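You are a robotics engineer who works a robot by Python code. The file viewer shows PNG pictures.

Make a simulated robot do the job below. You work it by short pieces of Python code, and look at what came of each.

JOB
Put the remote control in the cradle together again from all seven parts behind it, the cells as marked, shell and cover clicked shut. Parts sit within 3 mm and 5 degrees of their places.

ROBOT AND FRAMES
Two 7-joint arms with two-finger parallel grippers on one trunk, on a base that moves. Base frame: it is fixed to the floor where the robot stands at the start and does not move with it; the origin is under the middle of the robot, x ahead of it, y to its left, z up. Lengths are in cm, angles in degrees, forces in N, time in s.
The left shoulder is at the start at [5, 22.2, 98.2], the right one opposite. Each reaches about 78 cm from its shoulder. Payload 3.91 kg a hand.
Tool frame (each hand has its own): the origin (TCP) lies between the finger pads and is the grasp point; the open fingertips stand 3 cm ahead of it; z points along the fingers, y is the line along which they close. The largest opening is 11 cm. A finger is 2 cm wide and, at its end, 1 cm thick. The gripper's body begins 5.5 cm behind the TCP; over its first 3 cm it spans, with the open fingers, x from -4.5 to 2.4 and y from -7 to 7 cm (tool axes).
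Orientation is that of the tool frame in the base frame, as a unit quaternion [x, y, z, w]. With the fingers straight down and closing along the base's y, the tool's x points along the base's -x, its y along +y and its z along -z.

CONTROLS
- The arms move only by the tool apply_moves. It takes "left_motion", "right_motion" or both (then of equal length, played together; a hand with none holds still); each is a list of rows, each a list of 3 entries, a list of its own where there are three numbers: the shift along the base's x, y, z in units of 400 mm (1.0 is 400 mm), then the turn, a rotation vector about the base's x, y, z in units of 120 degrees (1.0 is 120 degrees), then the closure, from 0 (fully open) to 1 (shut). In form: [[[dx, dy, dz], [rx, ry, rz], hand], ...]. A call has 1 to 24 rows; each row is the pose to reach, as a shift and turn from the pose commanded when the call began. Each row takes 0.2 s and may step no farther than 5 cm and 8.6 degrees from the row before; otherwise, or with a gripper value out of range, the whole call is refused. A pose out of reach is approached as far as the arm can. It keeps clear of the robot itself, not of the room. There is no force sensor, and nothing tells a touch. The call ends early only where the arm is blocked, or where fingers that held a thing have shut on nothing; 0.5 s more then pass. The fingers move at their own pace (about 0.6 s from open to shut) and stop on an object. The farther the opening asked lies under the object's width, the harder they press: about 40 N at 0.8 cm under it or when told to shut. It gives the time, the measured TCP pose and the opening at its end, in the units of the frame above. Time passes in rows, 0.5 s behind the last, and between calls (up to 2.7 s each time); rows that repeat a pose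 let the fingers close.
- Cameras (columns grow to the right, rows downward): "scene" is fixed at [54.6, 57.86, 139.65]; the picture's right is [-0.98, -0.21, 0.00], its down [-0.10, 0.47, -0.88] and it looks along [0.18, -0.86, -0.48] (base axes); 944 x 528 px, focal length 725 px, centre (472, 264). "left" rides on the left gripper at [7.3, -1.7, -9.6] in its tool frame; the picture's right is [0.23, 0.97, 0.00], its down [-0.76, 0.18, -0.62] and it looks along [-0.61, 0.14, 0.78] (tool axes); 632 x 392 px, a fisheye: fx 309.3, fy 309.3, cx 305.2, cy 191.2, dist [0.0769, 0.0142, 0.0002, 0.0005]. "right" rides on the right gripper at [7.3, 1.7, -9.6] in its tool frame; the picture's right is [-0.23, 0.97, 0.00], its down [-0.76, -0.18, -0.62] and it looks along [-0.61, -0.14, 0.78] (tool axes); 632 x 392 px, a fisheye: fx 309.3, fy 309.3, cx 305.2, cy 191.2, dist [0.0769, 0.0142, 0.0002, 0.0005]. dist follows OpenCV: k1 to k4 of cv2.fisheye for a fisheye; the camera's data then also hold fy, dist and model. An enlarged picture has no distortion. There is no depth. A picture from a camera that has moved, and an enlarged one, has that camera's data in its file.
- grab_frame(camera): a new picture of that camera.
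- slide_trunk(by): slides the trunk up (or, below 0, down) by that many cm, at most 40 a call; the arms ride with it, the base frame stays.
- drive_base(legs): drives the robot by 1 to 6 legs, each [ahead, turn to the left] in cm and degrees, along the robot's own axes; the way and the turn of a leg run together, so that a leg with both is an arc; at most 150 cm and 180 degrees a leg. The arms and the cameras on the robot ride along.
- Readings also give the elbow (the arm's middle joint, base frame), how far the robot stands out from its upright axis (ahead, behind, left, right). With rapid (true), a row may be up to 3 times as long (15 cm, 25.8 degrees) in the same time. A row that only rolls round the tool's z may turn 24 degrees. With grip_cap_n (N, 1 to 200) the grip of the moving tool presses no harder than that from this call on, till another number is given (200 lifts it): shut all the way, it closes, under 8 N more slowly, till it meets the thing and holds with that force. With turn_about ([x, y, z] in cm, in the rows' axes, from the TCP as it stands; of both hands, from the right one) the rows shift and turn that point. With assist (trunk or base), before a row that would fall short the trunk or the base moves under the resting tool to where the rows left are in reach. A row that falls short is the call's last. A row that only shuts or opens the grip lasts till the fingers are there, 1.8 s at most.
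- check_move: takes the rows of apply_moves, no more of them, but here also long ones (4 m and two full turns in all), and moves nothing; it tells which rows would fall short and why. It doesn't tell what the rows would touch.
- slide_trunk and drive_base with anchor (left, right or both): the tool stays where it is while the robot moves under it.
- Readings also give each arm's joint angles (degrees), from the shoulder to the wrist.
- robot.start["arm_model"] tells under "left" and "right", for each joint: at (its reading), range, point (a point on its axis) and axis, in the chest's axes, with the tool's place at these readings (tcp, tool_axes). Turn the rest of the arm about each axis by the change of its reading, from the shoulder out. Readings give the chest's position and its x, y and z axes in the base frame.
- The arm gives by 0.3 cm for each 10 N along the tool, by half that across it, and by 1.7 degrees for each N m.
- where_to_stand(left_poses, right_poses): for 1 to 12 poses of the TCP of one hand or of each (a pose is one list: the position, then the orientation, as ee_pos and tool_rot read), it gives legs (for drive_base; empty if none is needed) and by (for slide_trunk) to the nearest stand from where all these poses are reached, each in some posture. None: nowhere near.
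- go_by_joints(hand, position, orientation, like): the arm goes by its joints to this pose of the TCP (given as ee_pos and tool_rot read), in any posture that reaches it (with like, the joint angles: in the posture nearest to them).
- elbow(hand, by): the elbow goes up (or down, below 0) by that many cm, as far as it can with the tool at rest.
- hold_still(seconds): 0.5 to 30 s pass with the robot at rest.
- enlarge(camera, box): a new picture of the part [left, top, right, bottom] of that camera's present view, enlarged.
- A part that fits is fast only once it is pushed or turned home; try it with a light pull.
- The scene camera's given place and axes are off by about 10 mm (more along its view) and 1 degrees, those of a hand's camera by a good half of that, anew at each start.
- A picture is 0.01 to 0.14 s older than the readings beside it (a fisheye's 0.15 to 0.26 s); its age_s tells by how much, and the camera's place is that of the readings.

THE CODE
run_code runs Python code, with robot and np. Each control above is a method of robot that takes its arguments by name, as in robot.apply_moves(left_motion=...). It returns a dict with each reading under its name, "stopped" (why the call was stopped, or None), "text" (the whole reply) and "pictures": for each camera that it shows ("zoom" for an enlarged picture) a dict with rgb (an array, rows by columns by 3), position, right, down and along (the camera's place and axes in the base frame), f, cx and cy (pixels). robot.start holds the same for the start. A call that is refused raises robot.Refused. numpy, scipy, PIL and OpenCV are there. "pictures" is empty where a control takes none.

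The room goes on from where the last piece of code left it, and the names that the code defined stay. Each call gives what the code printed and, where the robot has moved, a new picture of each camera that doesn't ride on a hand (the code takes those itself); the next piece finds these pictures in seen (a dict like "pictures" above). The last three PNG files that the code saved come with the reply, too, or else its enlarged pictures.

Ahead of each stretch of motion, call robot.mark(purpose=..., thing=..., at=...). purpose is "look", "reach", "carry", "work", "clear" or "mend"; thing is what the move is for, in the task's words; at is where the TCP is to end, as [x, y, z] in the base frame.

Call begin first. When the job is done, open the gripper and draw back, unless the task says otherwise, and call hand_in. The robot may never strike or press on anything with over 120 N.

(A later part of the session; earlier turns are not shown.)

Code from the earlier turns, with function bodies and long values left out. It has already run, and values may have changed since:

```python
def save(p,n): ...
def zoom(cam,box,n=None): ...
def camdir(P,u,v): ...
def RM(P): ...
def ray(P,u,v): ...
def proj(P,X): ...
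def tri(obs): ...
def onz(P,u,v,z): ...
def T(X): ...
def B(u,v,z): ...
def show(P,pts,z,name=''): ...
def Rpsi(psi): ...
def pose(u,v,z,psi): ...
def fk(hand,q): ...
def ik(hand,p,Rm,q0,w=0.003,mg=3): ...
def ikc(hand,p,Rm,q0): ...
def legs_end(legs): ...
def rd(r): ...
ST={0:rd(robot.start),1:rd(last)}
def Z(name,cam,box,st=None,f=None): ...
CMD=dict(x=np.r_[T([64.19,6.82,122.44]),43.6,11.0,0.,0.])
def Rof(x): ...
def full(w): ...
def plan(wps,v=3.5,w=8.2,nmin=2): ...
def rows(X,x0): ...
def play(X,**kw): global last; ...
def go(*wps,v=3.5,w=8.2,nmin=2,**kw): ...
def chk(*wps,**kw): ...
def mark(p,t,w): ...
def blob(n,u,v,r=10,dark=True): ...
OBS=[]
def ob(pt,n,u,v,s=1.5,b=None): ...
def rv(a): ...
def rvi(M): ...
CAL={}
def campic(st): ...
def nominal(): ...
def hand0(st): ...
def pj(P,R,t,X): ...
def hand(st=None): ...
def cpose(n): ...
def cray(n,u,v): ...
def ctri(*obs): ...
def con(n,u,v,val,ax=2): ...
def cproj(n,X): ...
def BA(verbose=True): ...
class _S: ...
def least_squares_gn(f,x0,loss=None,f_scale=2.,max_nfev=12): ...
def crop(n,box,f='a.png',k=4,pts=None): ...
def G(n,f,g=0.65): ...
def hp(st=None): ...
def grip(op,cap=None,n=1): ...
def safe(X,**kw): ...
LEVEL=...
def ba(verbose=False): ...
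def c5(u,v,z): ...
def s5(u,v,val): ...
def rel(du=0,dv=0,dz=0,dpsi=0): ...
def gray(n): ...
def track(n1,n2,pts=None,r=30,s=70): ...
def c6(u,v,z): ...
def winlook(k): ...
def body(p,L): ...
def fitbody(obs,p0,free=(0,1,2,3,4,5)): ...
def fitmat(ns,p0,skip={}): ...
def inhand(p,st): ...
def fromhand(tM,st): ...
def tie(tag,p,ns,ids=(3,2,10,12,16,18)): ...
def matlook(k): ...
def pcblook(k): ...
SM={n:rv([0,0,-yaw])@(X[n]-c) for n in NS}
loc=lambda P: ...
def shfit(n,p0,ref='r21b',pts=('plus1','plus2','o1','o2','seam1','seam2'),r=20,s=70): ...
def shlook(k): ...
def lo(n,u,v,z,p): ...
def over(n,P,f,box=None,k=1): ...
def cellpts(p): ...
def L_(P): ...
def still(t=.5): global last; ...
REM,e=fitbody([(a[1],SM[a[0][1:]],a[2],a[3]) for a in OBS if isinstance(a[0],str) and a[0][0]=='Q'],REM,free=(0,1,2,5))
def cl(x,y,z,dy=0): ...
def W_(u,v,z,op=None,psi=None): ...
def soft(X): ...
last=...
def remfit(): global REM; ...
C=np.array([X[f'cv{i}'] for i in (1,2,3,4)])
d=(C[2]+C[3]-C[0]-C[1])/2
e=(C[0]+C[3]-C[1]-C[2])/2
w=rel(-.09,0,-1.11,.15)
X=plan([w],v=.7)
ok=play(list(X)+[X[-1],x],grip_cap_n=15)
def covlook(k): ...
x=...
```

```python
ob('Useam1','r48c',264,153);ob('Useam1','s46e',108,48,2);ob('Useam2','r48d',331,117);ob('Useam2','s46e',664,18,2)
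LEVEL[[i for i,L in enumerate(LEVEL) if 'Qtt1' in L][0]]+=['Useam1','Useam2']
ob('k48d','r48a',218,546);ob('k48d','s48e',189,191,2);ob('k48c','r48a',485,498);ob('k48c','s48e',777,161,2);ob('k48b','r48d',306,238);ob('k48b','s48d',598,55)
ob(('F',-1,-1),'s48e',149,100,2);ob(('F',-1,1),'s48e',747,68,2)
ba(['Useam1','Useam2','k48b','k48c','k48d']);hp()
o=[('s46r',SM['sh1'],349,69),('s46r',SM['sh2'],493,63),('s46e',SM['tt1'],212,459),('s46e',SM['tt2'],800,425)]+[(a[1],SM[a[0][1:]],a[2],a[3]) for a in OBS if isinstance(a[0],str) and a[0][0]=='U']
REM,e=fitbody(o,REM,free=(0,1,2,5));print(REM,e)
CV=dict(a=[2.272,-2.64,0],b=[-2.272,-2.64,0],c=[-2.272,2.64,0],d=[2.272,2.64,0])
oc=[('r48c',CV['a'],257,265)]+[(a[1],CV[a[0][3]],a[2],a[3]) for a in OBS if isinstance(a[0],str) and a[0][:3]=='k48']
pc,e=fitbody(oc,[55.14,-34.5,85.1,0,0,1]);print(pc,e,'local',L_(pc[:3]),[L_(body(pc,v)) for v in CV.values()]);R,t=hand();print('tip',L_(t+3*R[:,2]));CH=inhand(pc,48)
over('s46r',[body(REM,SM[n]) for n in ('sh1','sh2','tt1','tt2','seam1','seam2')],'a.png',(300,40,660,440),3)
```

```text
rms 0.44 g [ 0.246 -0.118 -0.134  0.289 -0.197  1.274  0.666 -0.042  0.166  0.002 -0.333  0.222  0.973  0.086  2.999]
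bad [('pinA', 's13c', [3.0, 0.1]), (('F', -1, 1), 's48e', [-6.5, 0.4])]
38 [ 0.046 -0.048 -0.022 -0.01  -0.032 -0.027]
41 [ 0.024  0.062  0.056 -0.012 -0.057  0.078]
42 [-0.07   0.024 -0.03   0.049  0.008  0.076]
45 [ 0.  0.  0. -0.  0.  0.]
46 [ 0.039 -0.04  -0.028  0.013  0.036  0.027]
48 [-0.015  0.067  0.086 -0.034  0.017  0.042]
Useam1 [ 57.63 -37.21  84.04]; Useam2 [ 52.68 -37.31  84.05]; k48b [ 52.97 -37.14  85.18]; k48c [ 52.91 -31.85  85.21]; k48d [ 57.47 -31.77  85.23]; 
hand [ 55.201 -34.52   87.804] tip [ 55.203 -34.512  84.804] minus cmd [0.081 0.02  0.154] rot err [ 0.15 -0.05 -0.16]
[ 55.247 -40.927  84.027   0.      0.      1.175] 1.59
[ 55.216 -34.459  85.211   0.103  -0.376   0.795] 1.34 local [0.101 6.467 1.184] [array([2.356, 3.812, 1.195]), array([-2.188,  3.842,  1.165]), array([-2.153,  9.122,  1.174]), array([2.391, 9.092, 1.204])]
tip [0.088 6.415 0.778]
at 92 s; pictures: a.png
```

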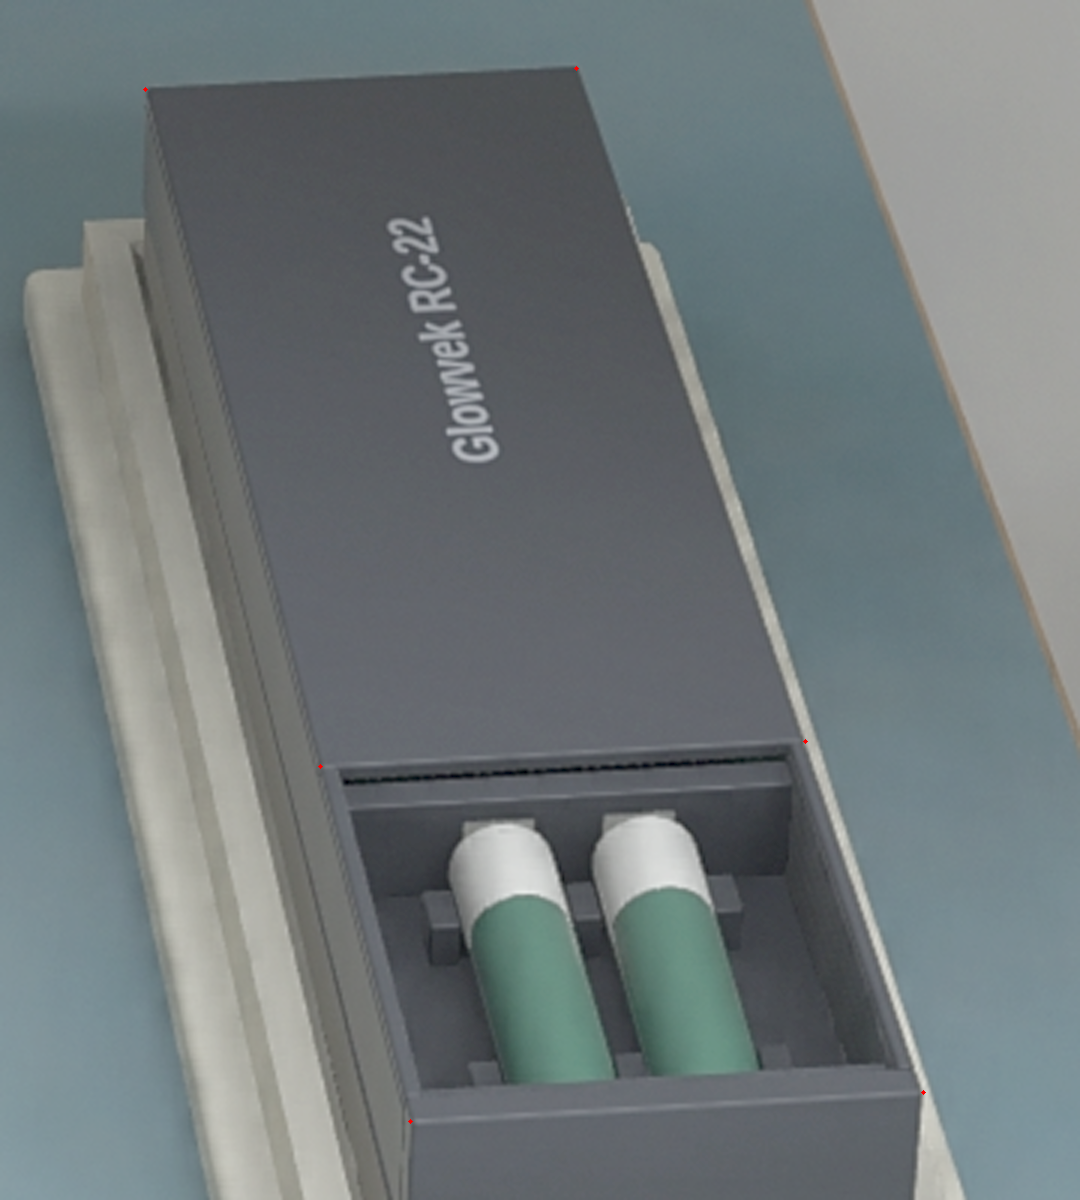

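```python
play([rel(-.09,-.07,-.15,.3),rel(-.1,-.07,-.33,.3),rel(-.1,-.07,-.53,.3),rel(-.1,-.07,-.68,.3),rel(-.1,-.07,-.71,.3)])
def covlook2(k):
    covlook(k);Z(f'r{k}c','right',[228,110,278,160]);Z(f'r{k}d','right',[325,90,375,140]);Z(f's{k}e','scene',[524,358,576,386]);G(f's{k}e','c.png',.55)
covlook2(49)
track('r48c','r49c',r=20);track('r48d','r49d',r=20);print([o for o in OBS if o[1] in('r49c','r49d')])
```

```text
st 49 n 5 cmd [  55.02  -34.61   86.94 -251.5     0.      0.      0.  ] 
   err [ 0.09 -0.04  0.23] rot [ 0.16 -0.02 -0.11] op 4.5 q [ 41.5 134.4 -51.9 132.6 -65.9  68.6 119.9] elbow [ 31. -47. 116.] chest z 100.18 t 92.8
[('Useam1', 'r49c', np.float64(232.0613680742681), np.float64(228.54885631799698), 1.5), ('Useam2', 'r49d', np.float64(333.0653989985585), np.float64(194.96043822169304), 1.5)]
at 93 s; pictures: scene, a.png, b.png, c.png
```

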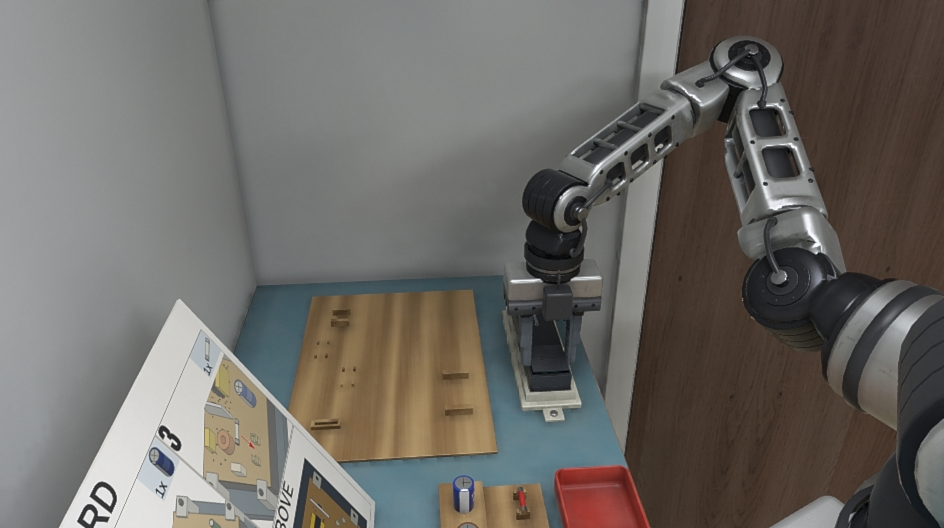

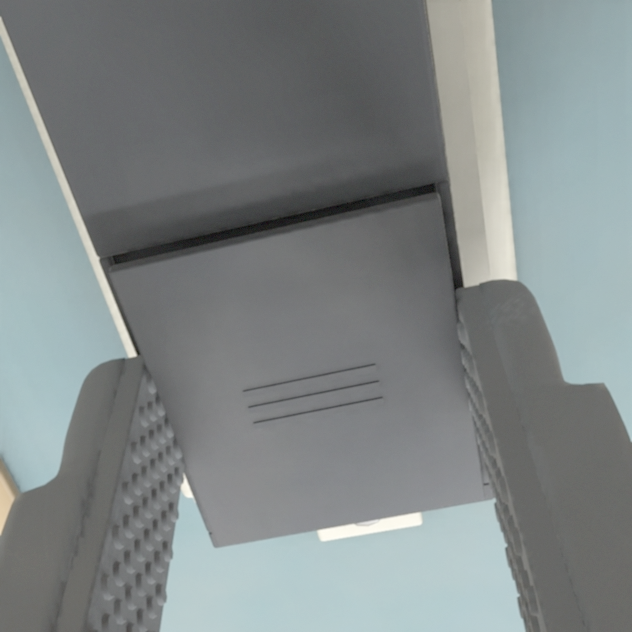

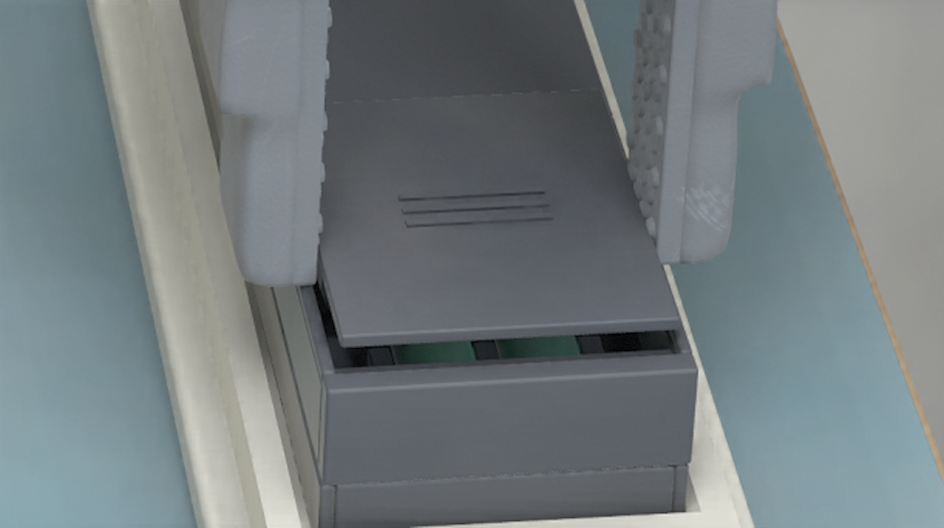

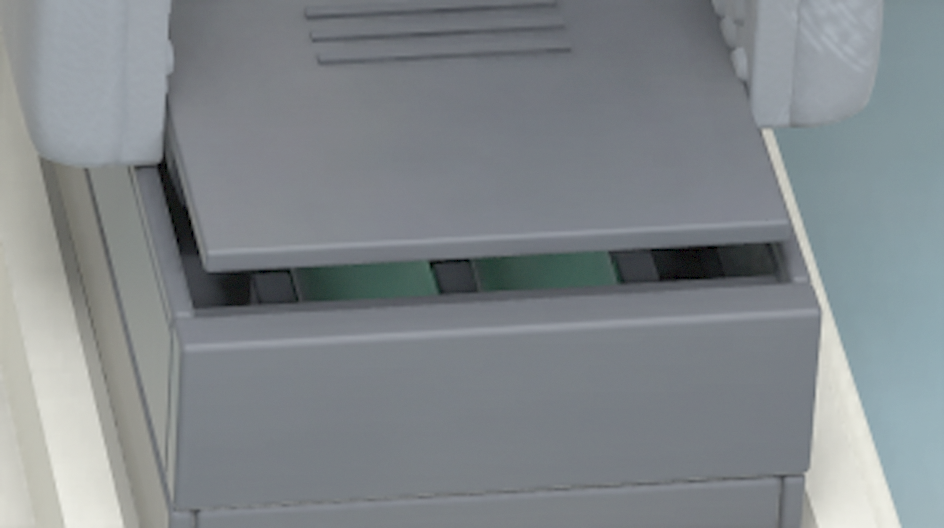

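```python
ob('k49d','r49a',218,546);ob('k49d','s49e',205,254,2);ob('k49c','r49a',485,498);ob('k49c','s49e',792,221,2);ob('k49b','r49d',306,238);ob('k49b','s49d',603,89)
ba(['Useam1','Useam2']);hp()
oc=[('r49c',CV['a'],257,265)]+[(a[1],CV[a[0][3]],a[2],a[3]) for a in OBS if isinstance(a[0],str) and a[0][:3]=='k49']
pc,e=fitbody(oc,[55.14,-34.5,84.5,0,0,1]);print(pc,e,'local',L_(pc[:3]),[L_(body(pc,v)) for v in CV.values()]);R,t=hand();print('tip',L_(t+3*R[:,2]))
print('tail wall inner',lo('s49e',193,311,0,REM),lo('s49e',790,281,0,REM),'seam',L_(CAL['X']['Useam1']),L_(CAL['X']['Useam2']))
G('r49c','a.png',.5);G('r49d','b.png',.5)
```

```text
rms 0.43 g [ 0.247 -0.121 -0.135  0.288 -0.198  1.274  0.671 -0.041  0.164  0.003 -0.334  0.226  0.973  0.086  2.999]
bad [('pinA', 's13c', [3.0, 0.1]), (('F', -1, 1), 's48e', [-5.9, 0.3])]
41 [ 0.028  0.071  0.064 -0.015 -0.06   0.08 ]
42 [-0.066  0.033 -0.022  0.046  0.005  0.078]
45 [-0.  0.  0. -0. -0.  0.]
46 [ 0.041 -0.035 -0.023  0.014  0.037  0.028]
48 [-0.013  0.085  0.101 -0.05   0.018  0.027]
49 [-0.032 -0.062 -0.069  0.013  0.014 -0.025]
Useam1 [ 57.63 -37.2   84.05]; Useam2 [ 52.67 -37.29  84.06]; 
hand [ 55.078 -34.628  87.09 ] tip [ 55.08  -34.618  84.09 ] minus cmd [ 0.058 -0.018  0.15 ] rot err [ 0.19 -0.05 -0.03]
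[ 55.079 -34.58   84.522   0.118  -0.316   1.362] 1.33 local [-0.038  6.35   0.496] [array([2.243, 3.717, 0.503]), array([-2.301,  3.702,  0.478]), array([-2.318,  8.982,  0.488]), array([2.225, 8.997, 0.514])]
tip [-0.037  6.311  0.063]
tail wall inner [2.328 9.043 0.   ] [-2.328  9.098 -0.   ] seam [2.464 3.682 0.027] [-2.5    3.689  0.031]
at 93 s; pictures: a.png, b.png
```

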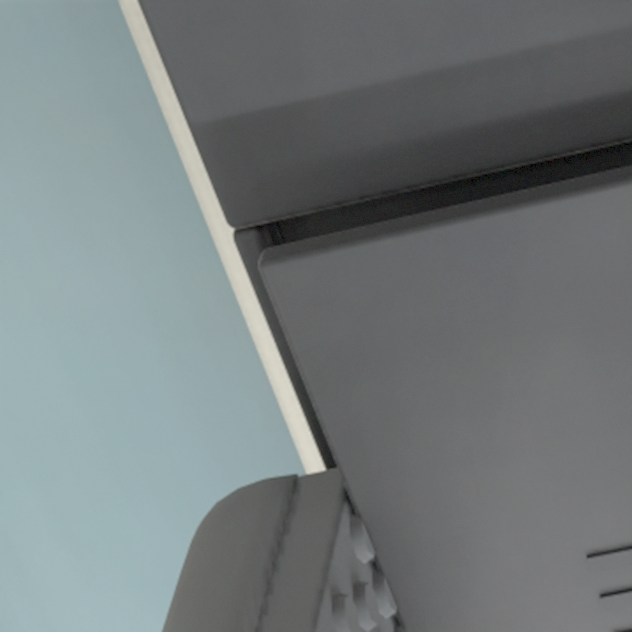

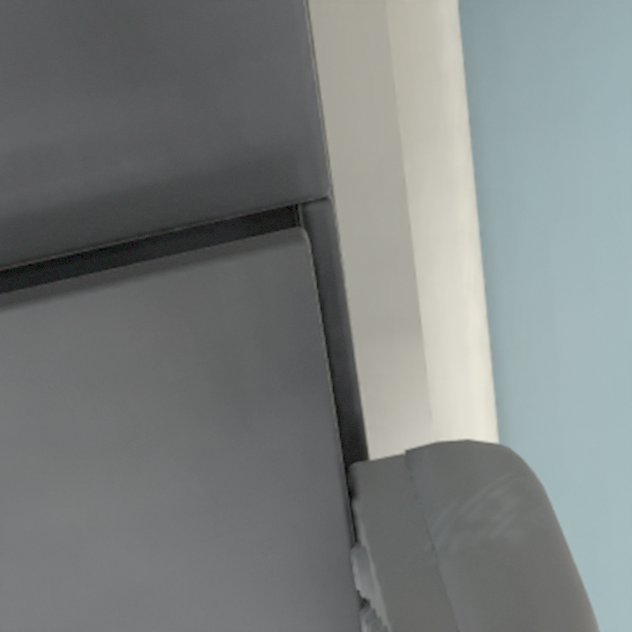

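```python
a=rel(.025,.06,-.02,-.1);b=a.copy();b[4]=5.3;c=b.copy();c[2]+=.6;d=b.copy();d[2]+=.95;e_=b.copy();e_[2]+=1.0
play([a,a,b,c,d,e_],grip_cap_n=200)
covlook2(50)
```

```text
st 50 n 6 cmd [  55.04  -34.55   87.92 -251.6     5.3     0.      0.  ] 
   err [ 0.1  -0.04 -0.08] rot [ 0.16 -0.02 -0.01] op 5.24 q [ 41.7 134.9 -50.1 132.1 -64.4  70.2 119.5] elbow [ 31. -47. 116.] chest z 100.17 t 94.5
at 95 s; pictures: scene, a.png, b.png, c.png
```

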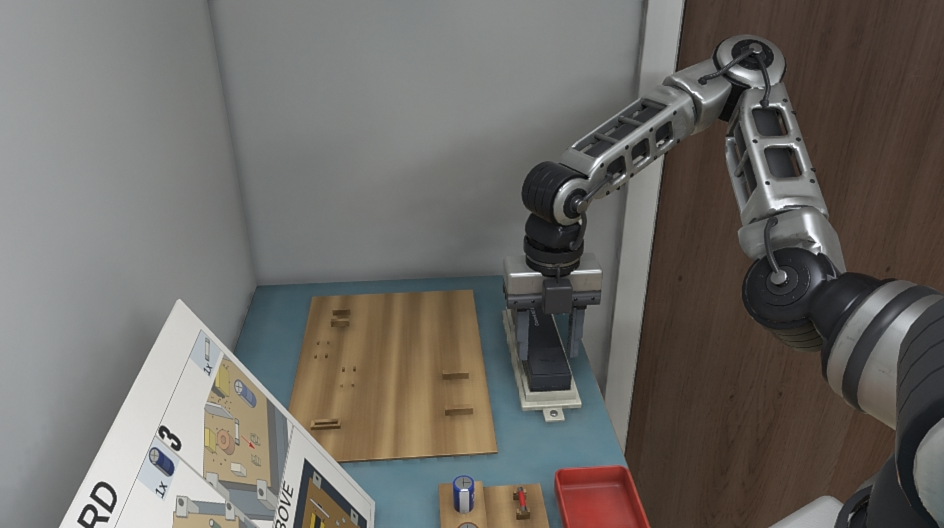

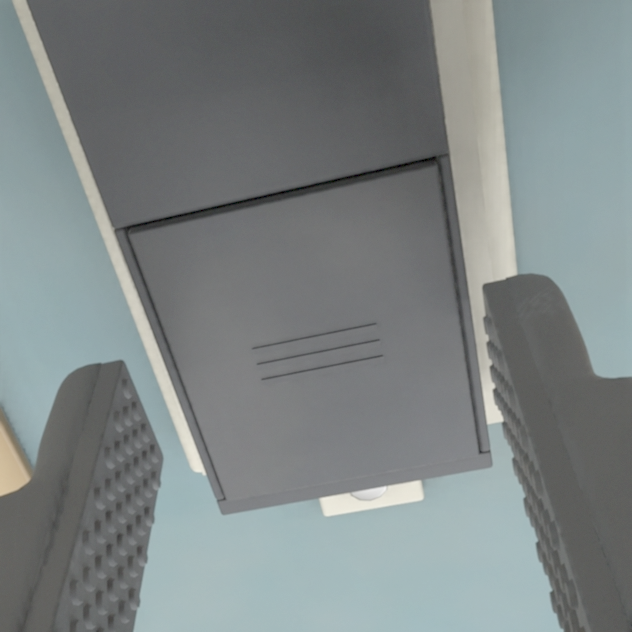

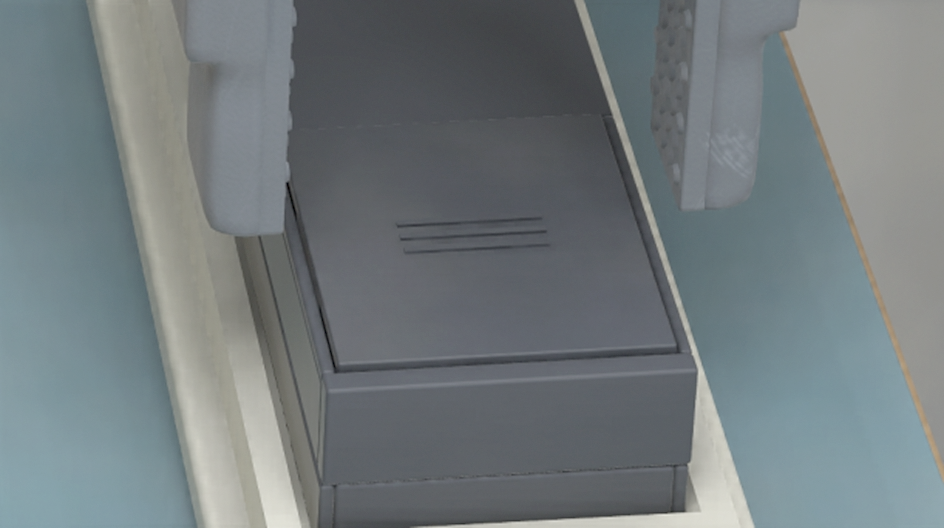

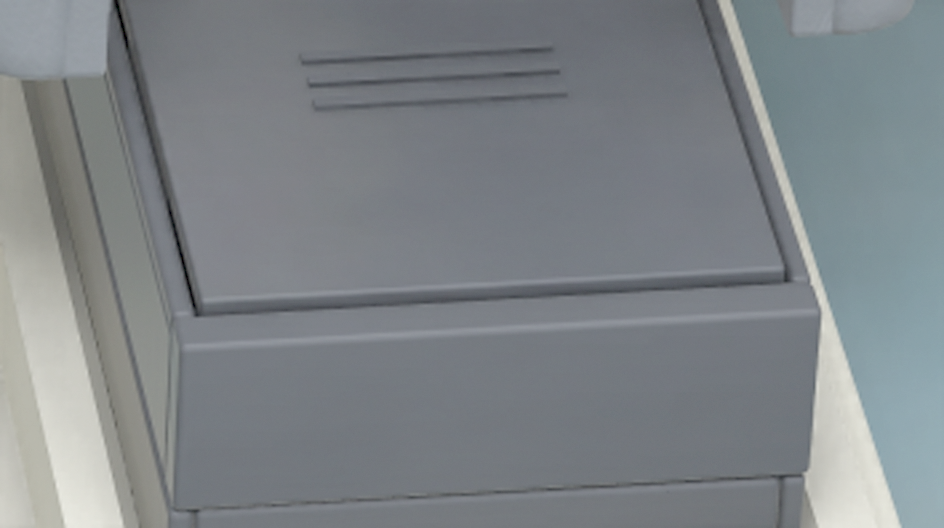

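```python
mark('work','battery cover',(55.05,-34.54,86.9))
play([W_(55.05,-34.54,87.85,2.5),W_(55.05,-34.54,87.65,0),W_(55.05,-34.54,87.35,0),W_(55.05,-34.54,87.0,0),W_(55.05,-34.54,86.7,0),W_(55.05,-34.54,86.4,0),W_(55.05,-34.54,86.17,0),W_(55.05,-34.54,86.12,0)],grip_cap_n=20)
covlook2(51)
```

```text
st 51 n 8 cmd [  55.05  -34.54   86.12 -251.6     0.      0.      0.  ] 
   err [-0.03 -0.05  0.96] rot [-0.21 -0.3  -0.01] op 0.0 q [ 41.2 134.6 -51.9 133.  -66.4  68.  120.3] elbow [ 31. -47. 116.] chest z 100.31 t 97.7
at 98 s; pictures: scene, a.png, b.png, c.png
```

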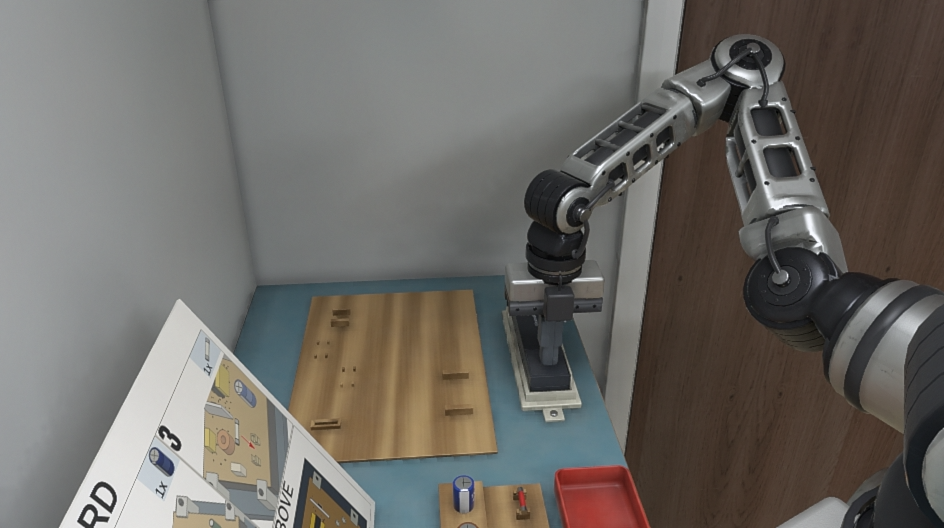

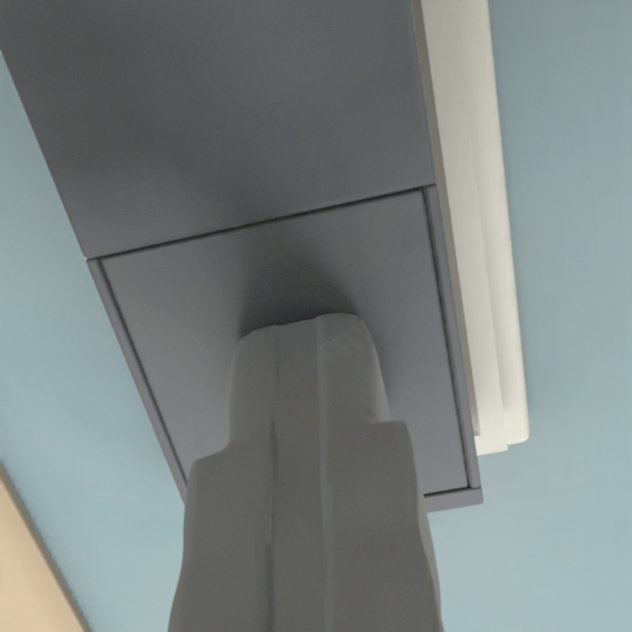

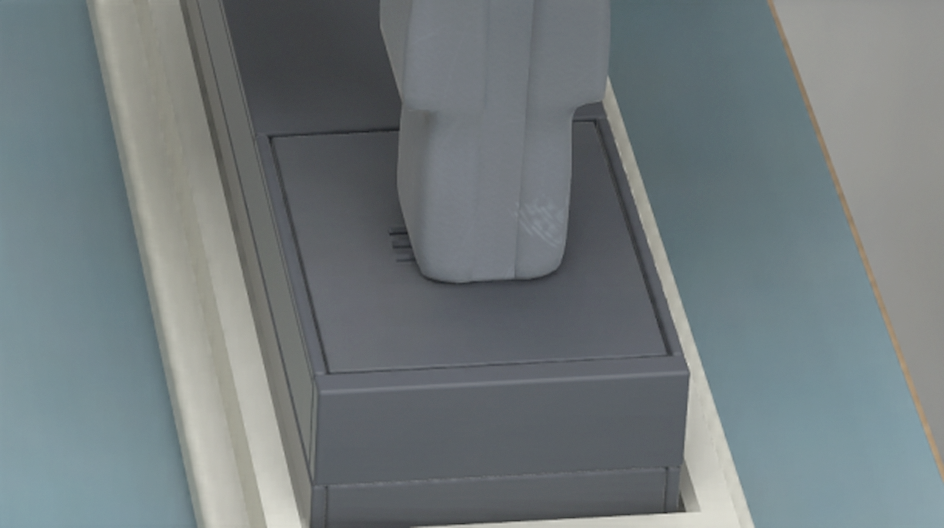

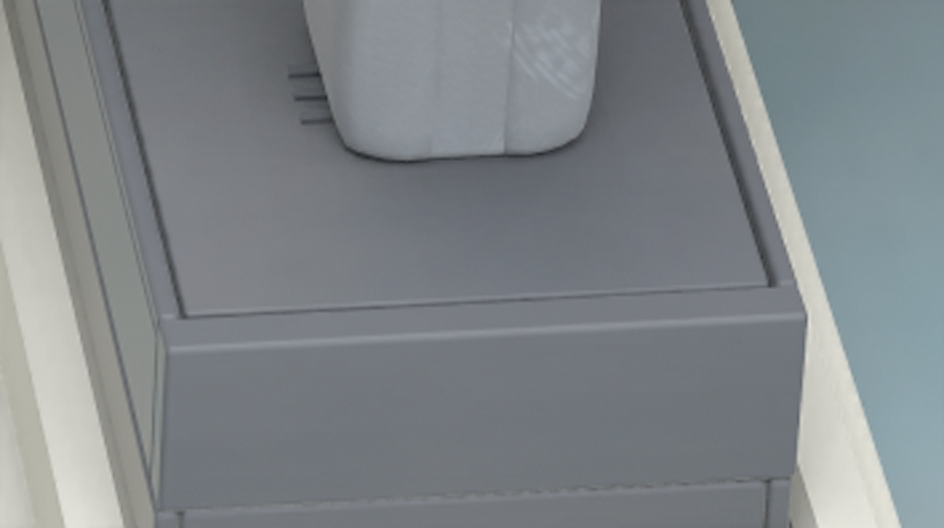

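```python
mark('clear','remote control',(61,-39,98))
safe(soft(plan([(55.05,-34.54,88.5,-251.6,0.3),(61,-39,98,-251.6,11)],v=2.5)),grip_cap_n=200)
Z('s52e','scene',[520,340,580,400]);G('s52e','a.png',.55);Z('s52r','scene',[490,280,590,404]);G('s52r','b.png',.55)
Z('r52','right',[260,0,440,200]);G('r52','c.png',.55)
```

```text
st 52 n 9 cmd [  61.   -39.    98.  -251.6   11.     0.     0. ] 
   err [0.1  0.01 0.08] rot [ 0.09  0.07 -0.01] op 10.87 q [ 38.5 129.3 -33.8 107.3 -58.1  91.5 109.2] elbow [ 34. -47. 115.] chest z 100.14 t 99.8
at 100 s; pictures: scene, a.png, b.png, c.png
```

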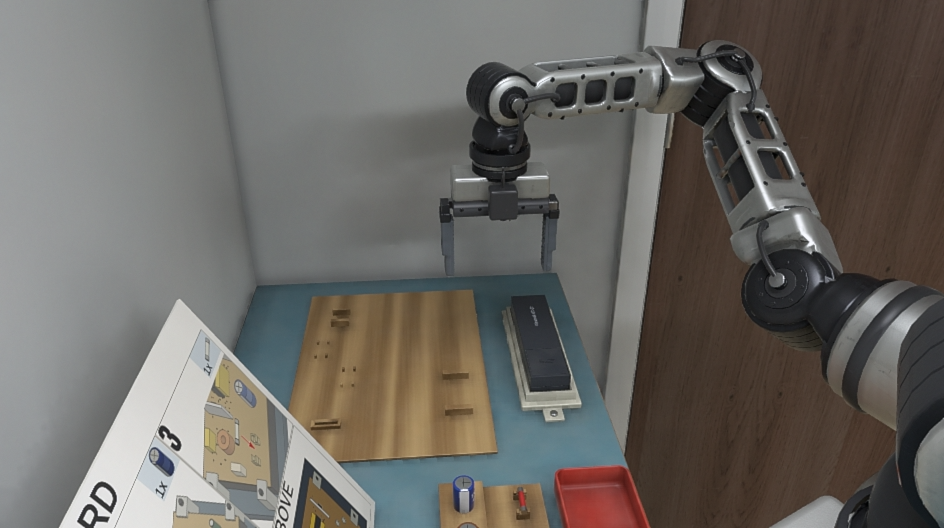

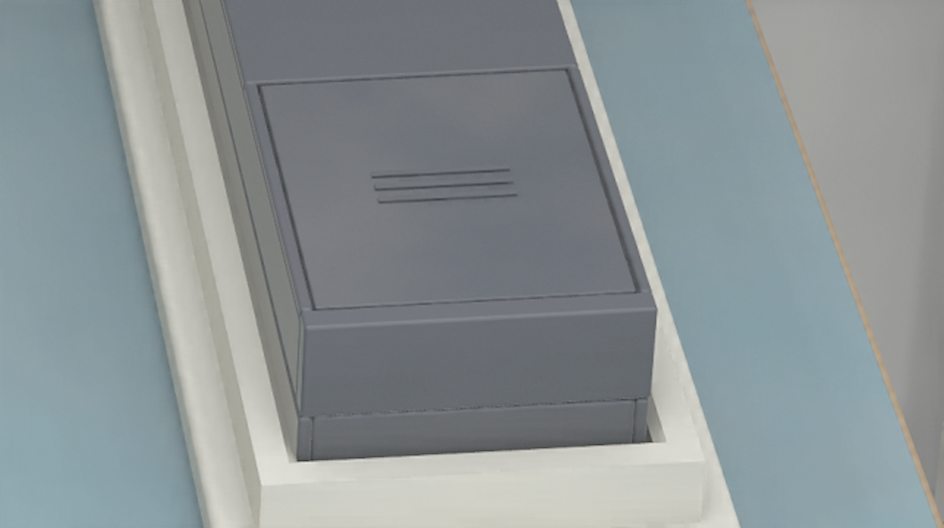

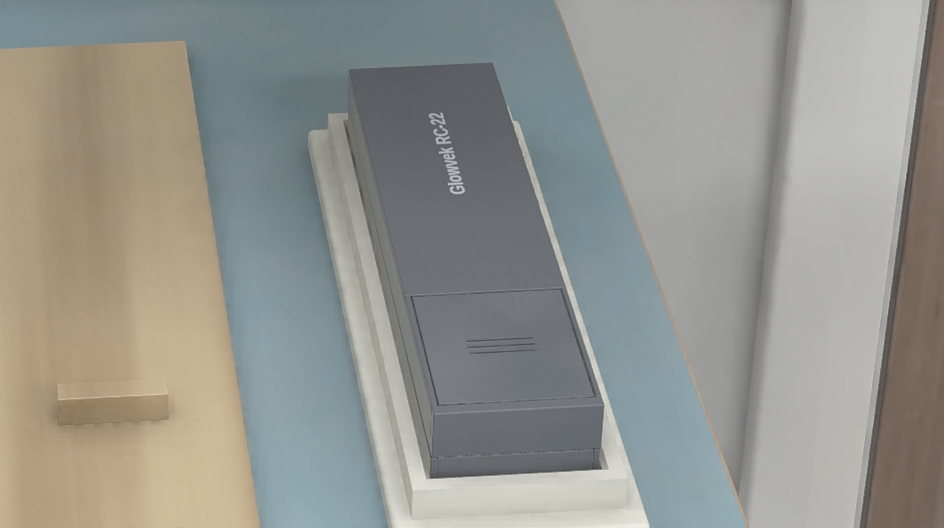

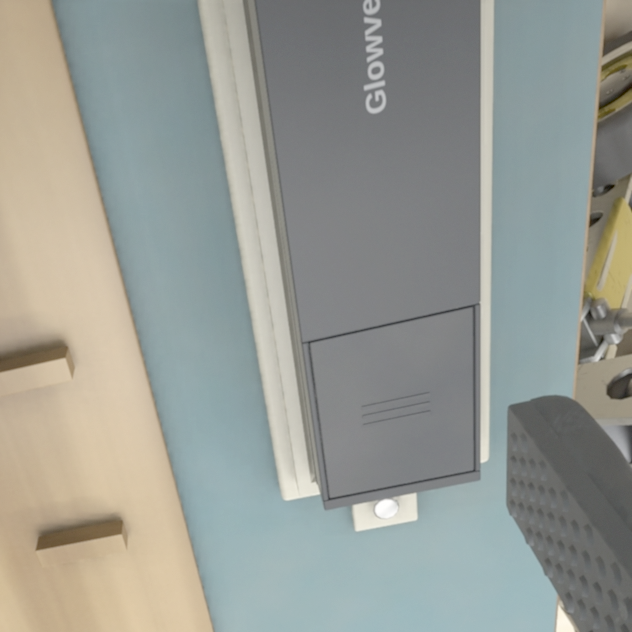

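Request:
hand_in()

```text
Handed in.
```

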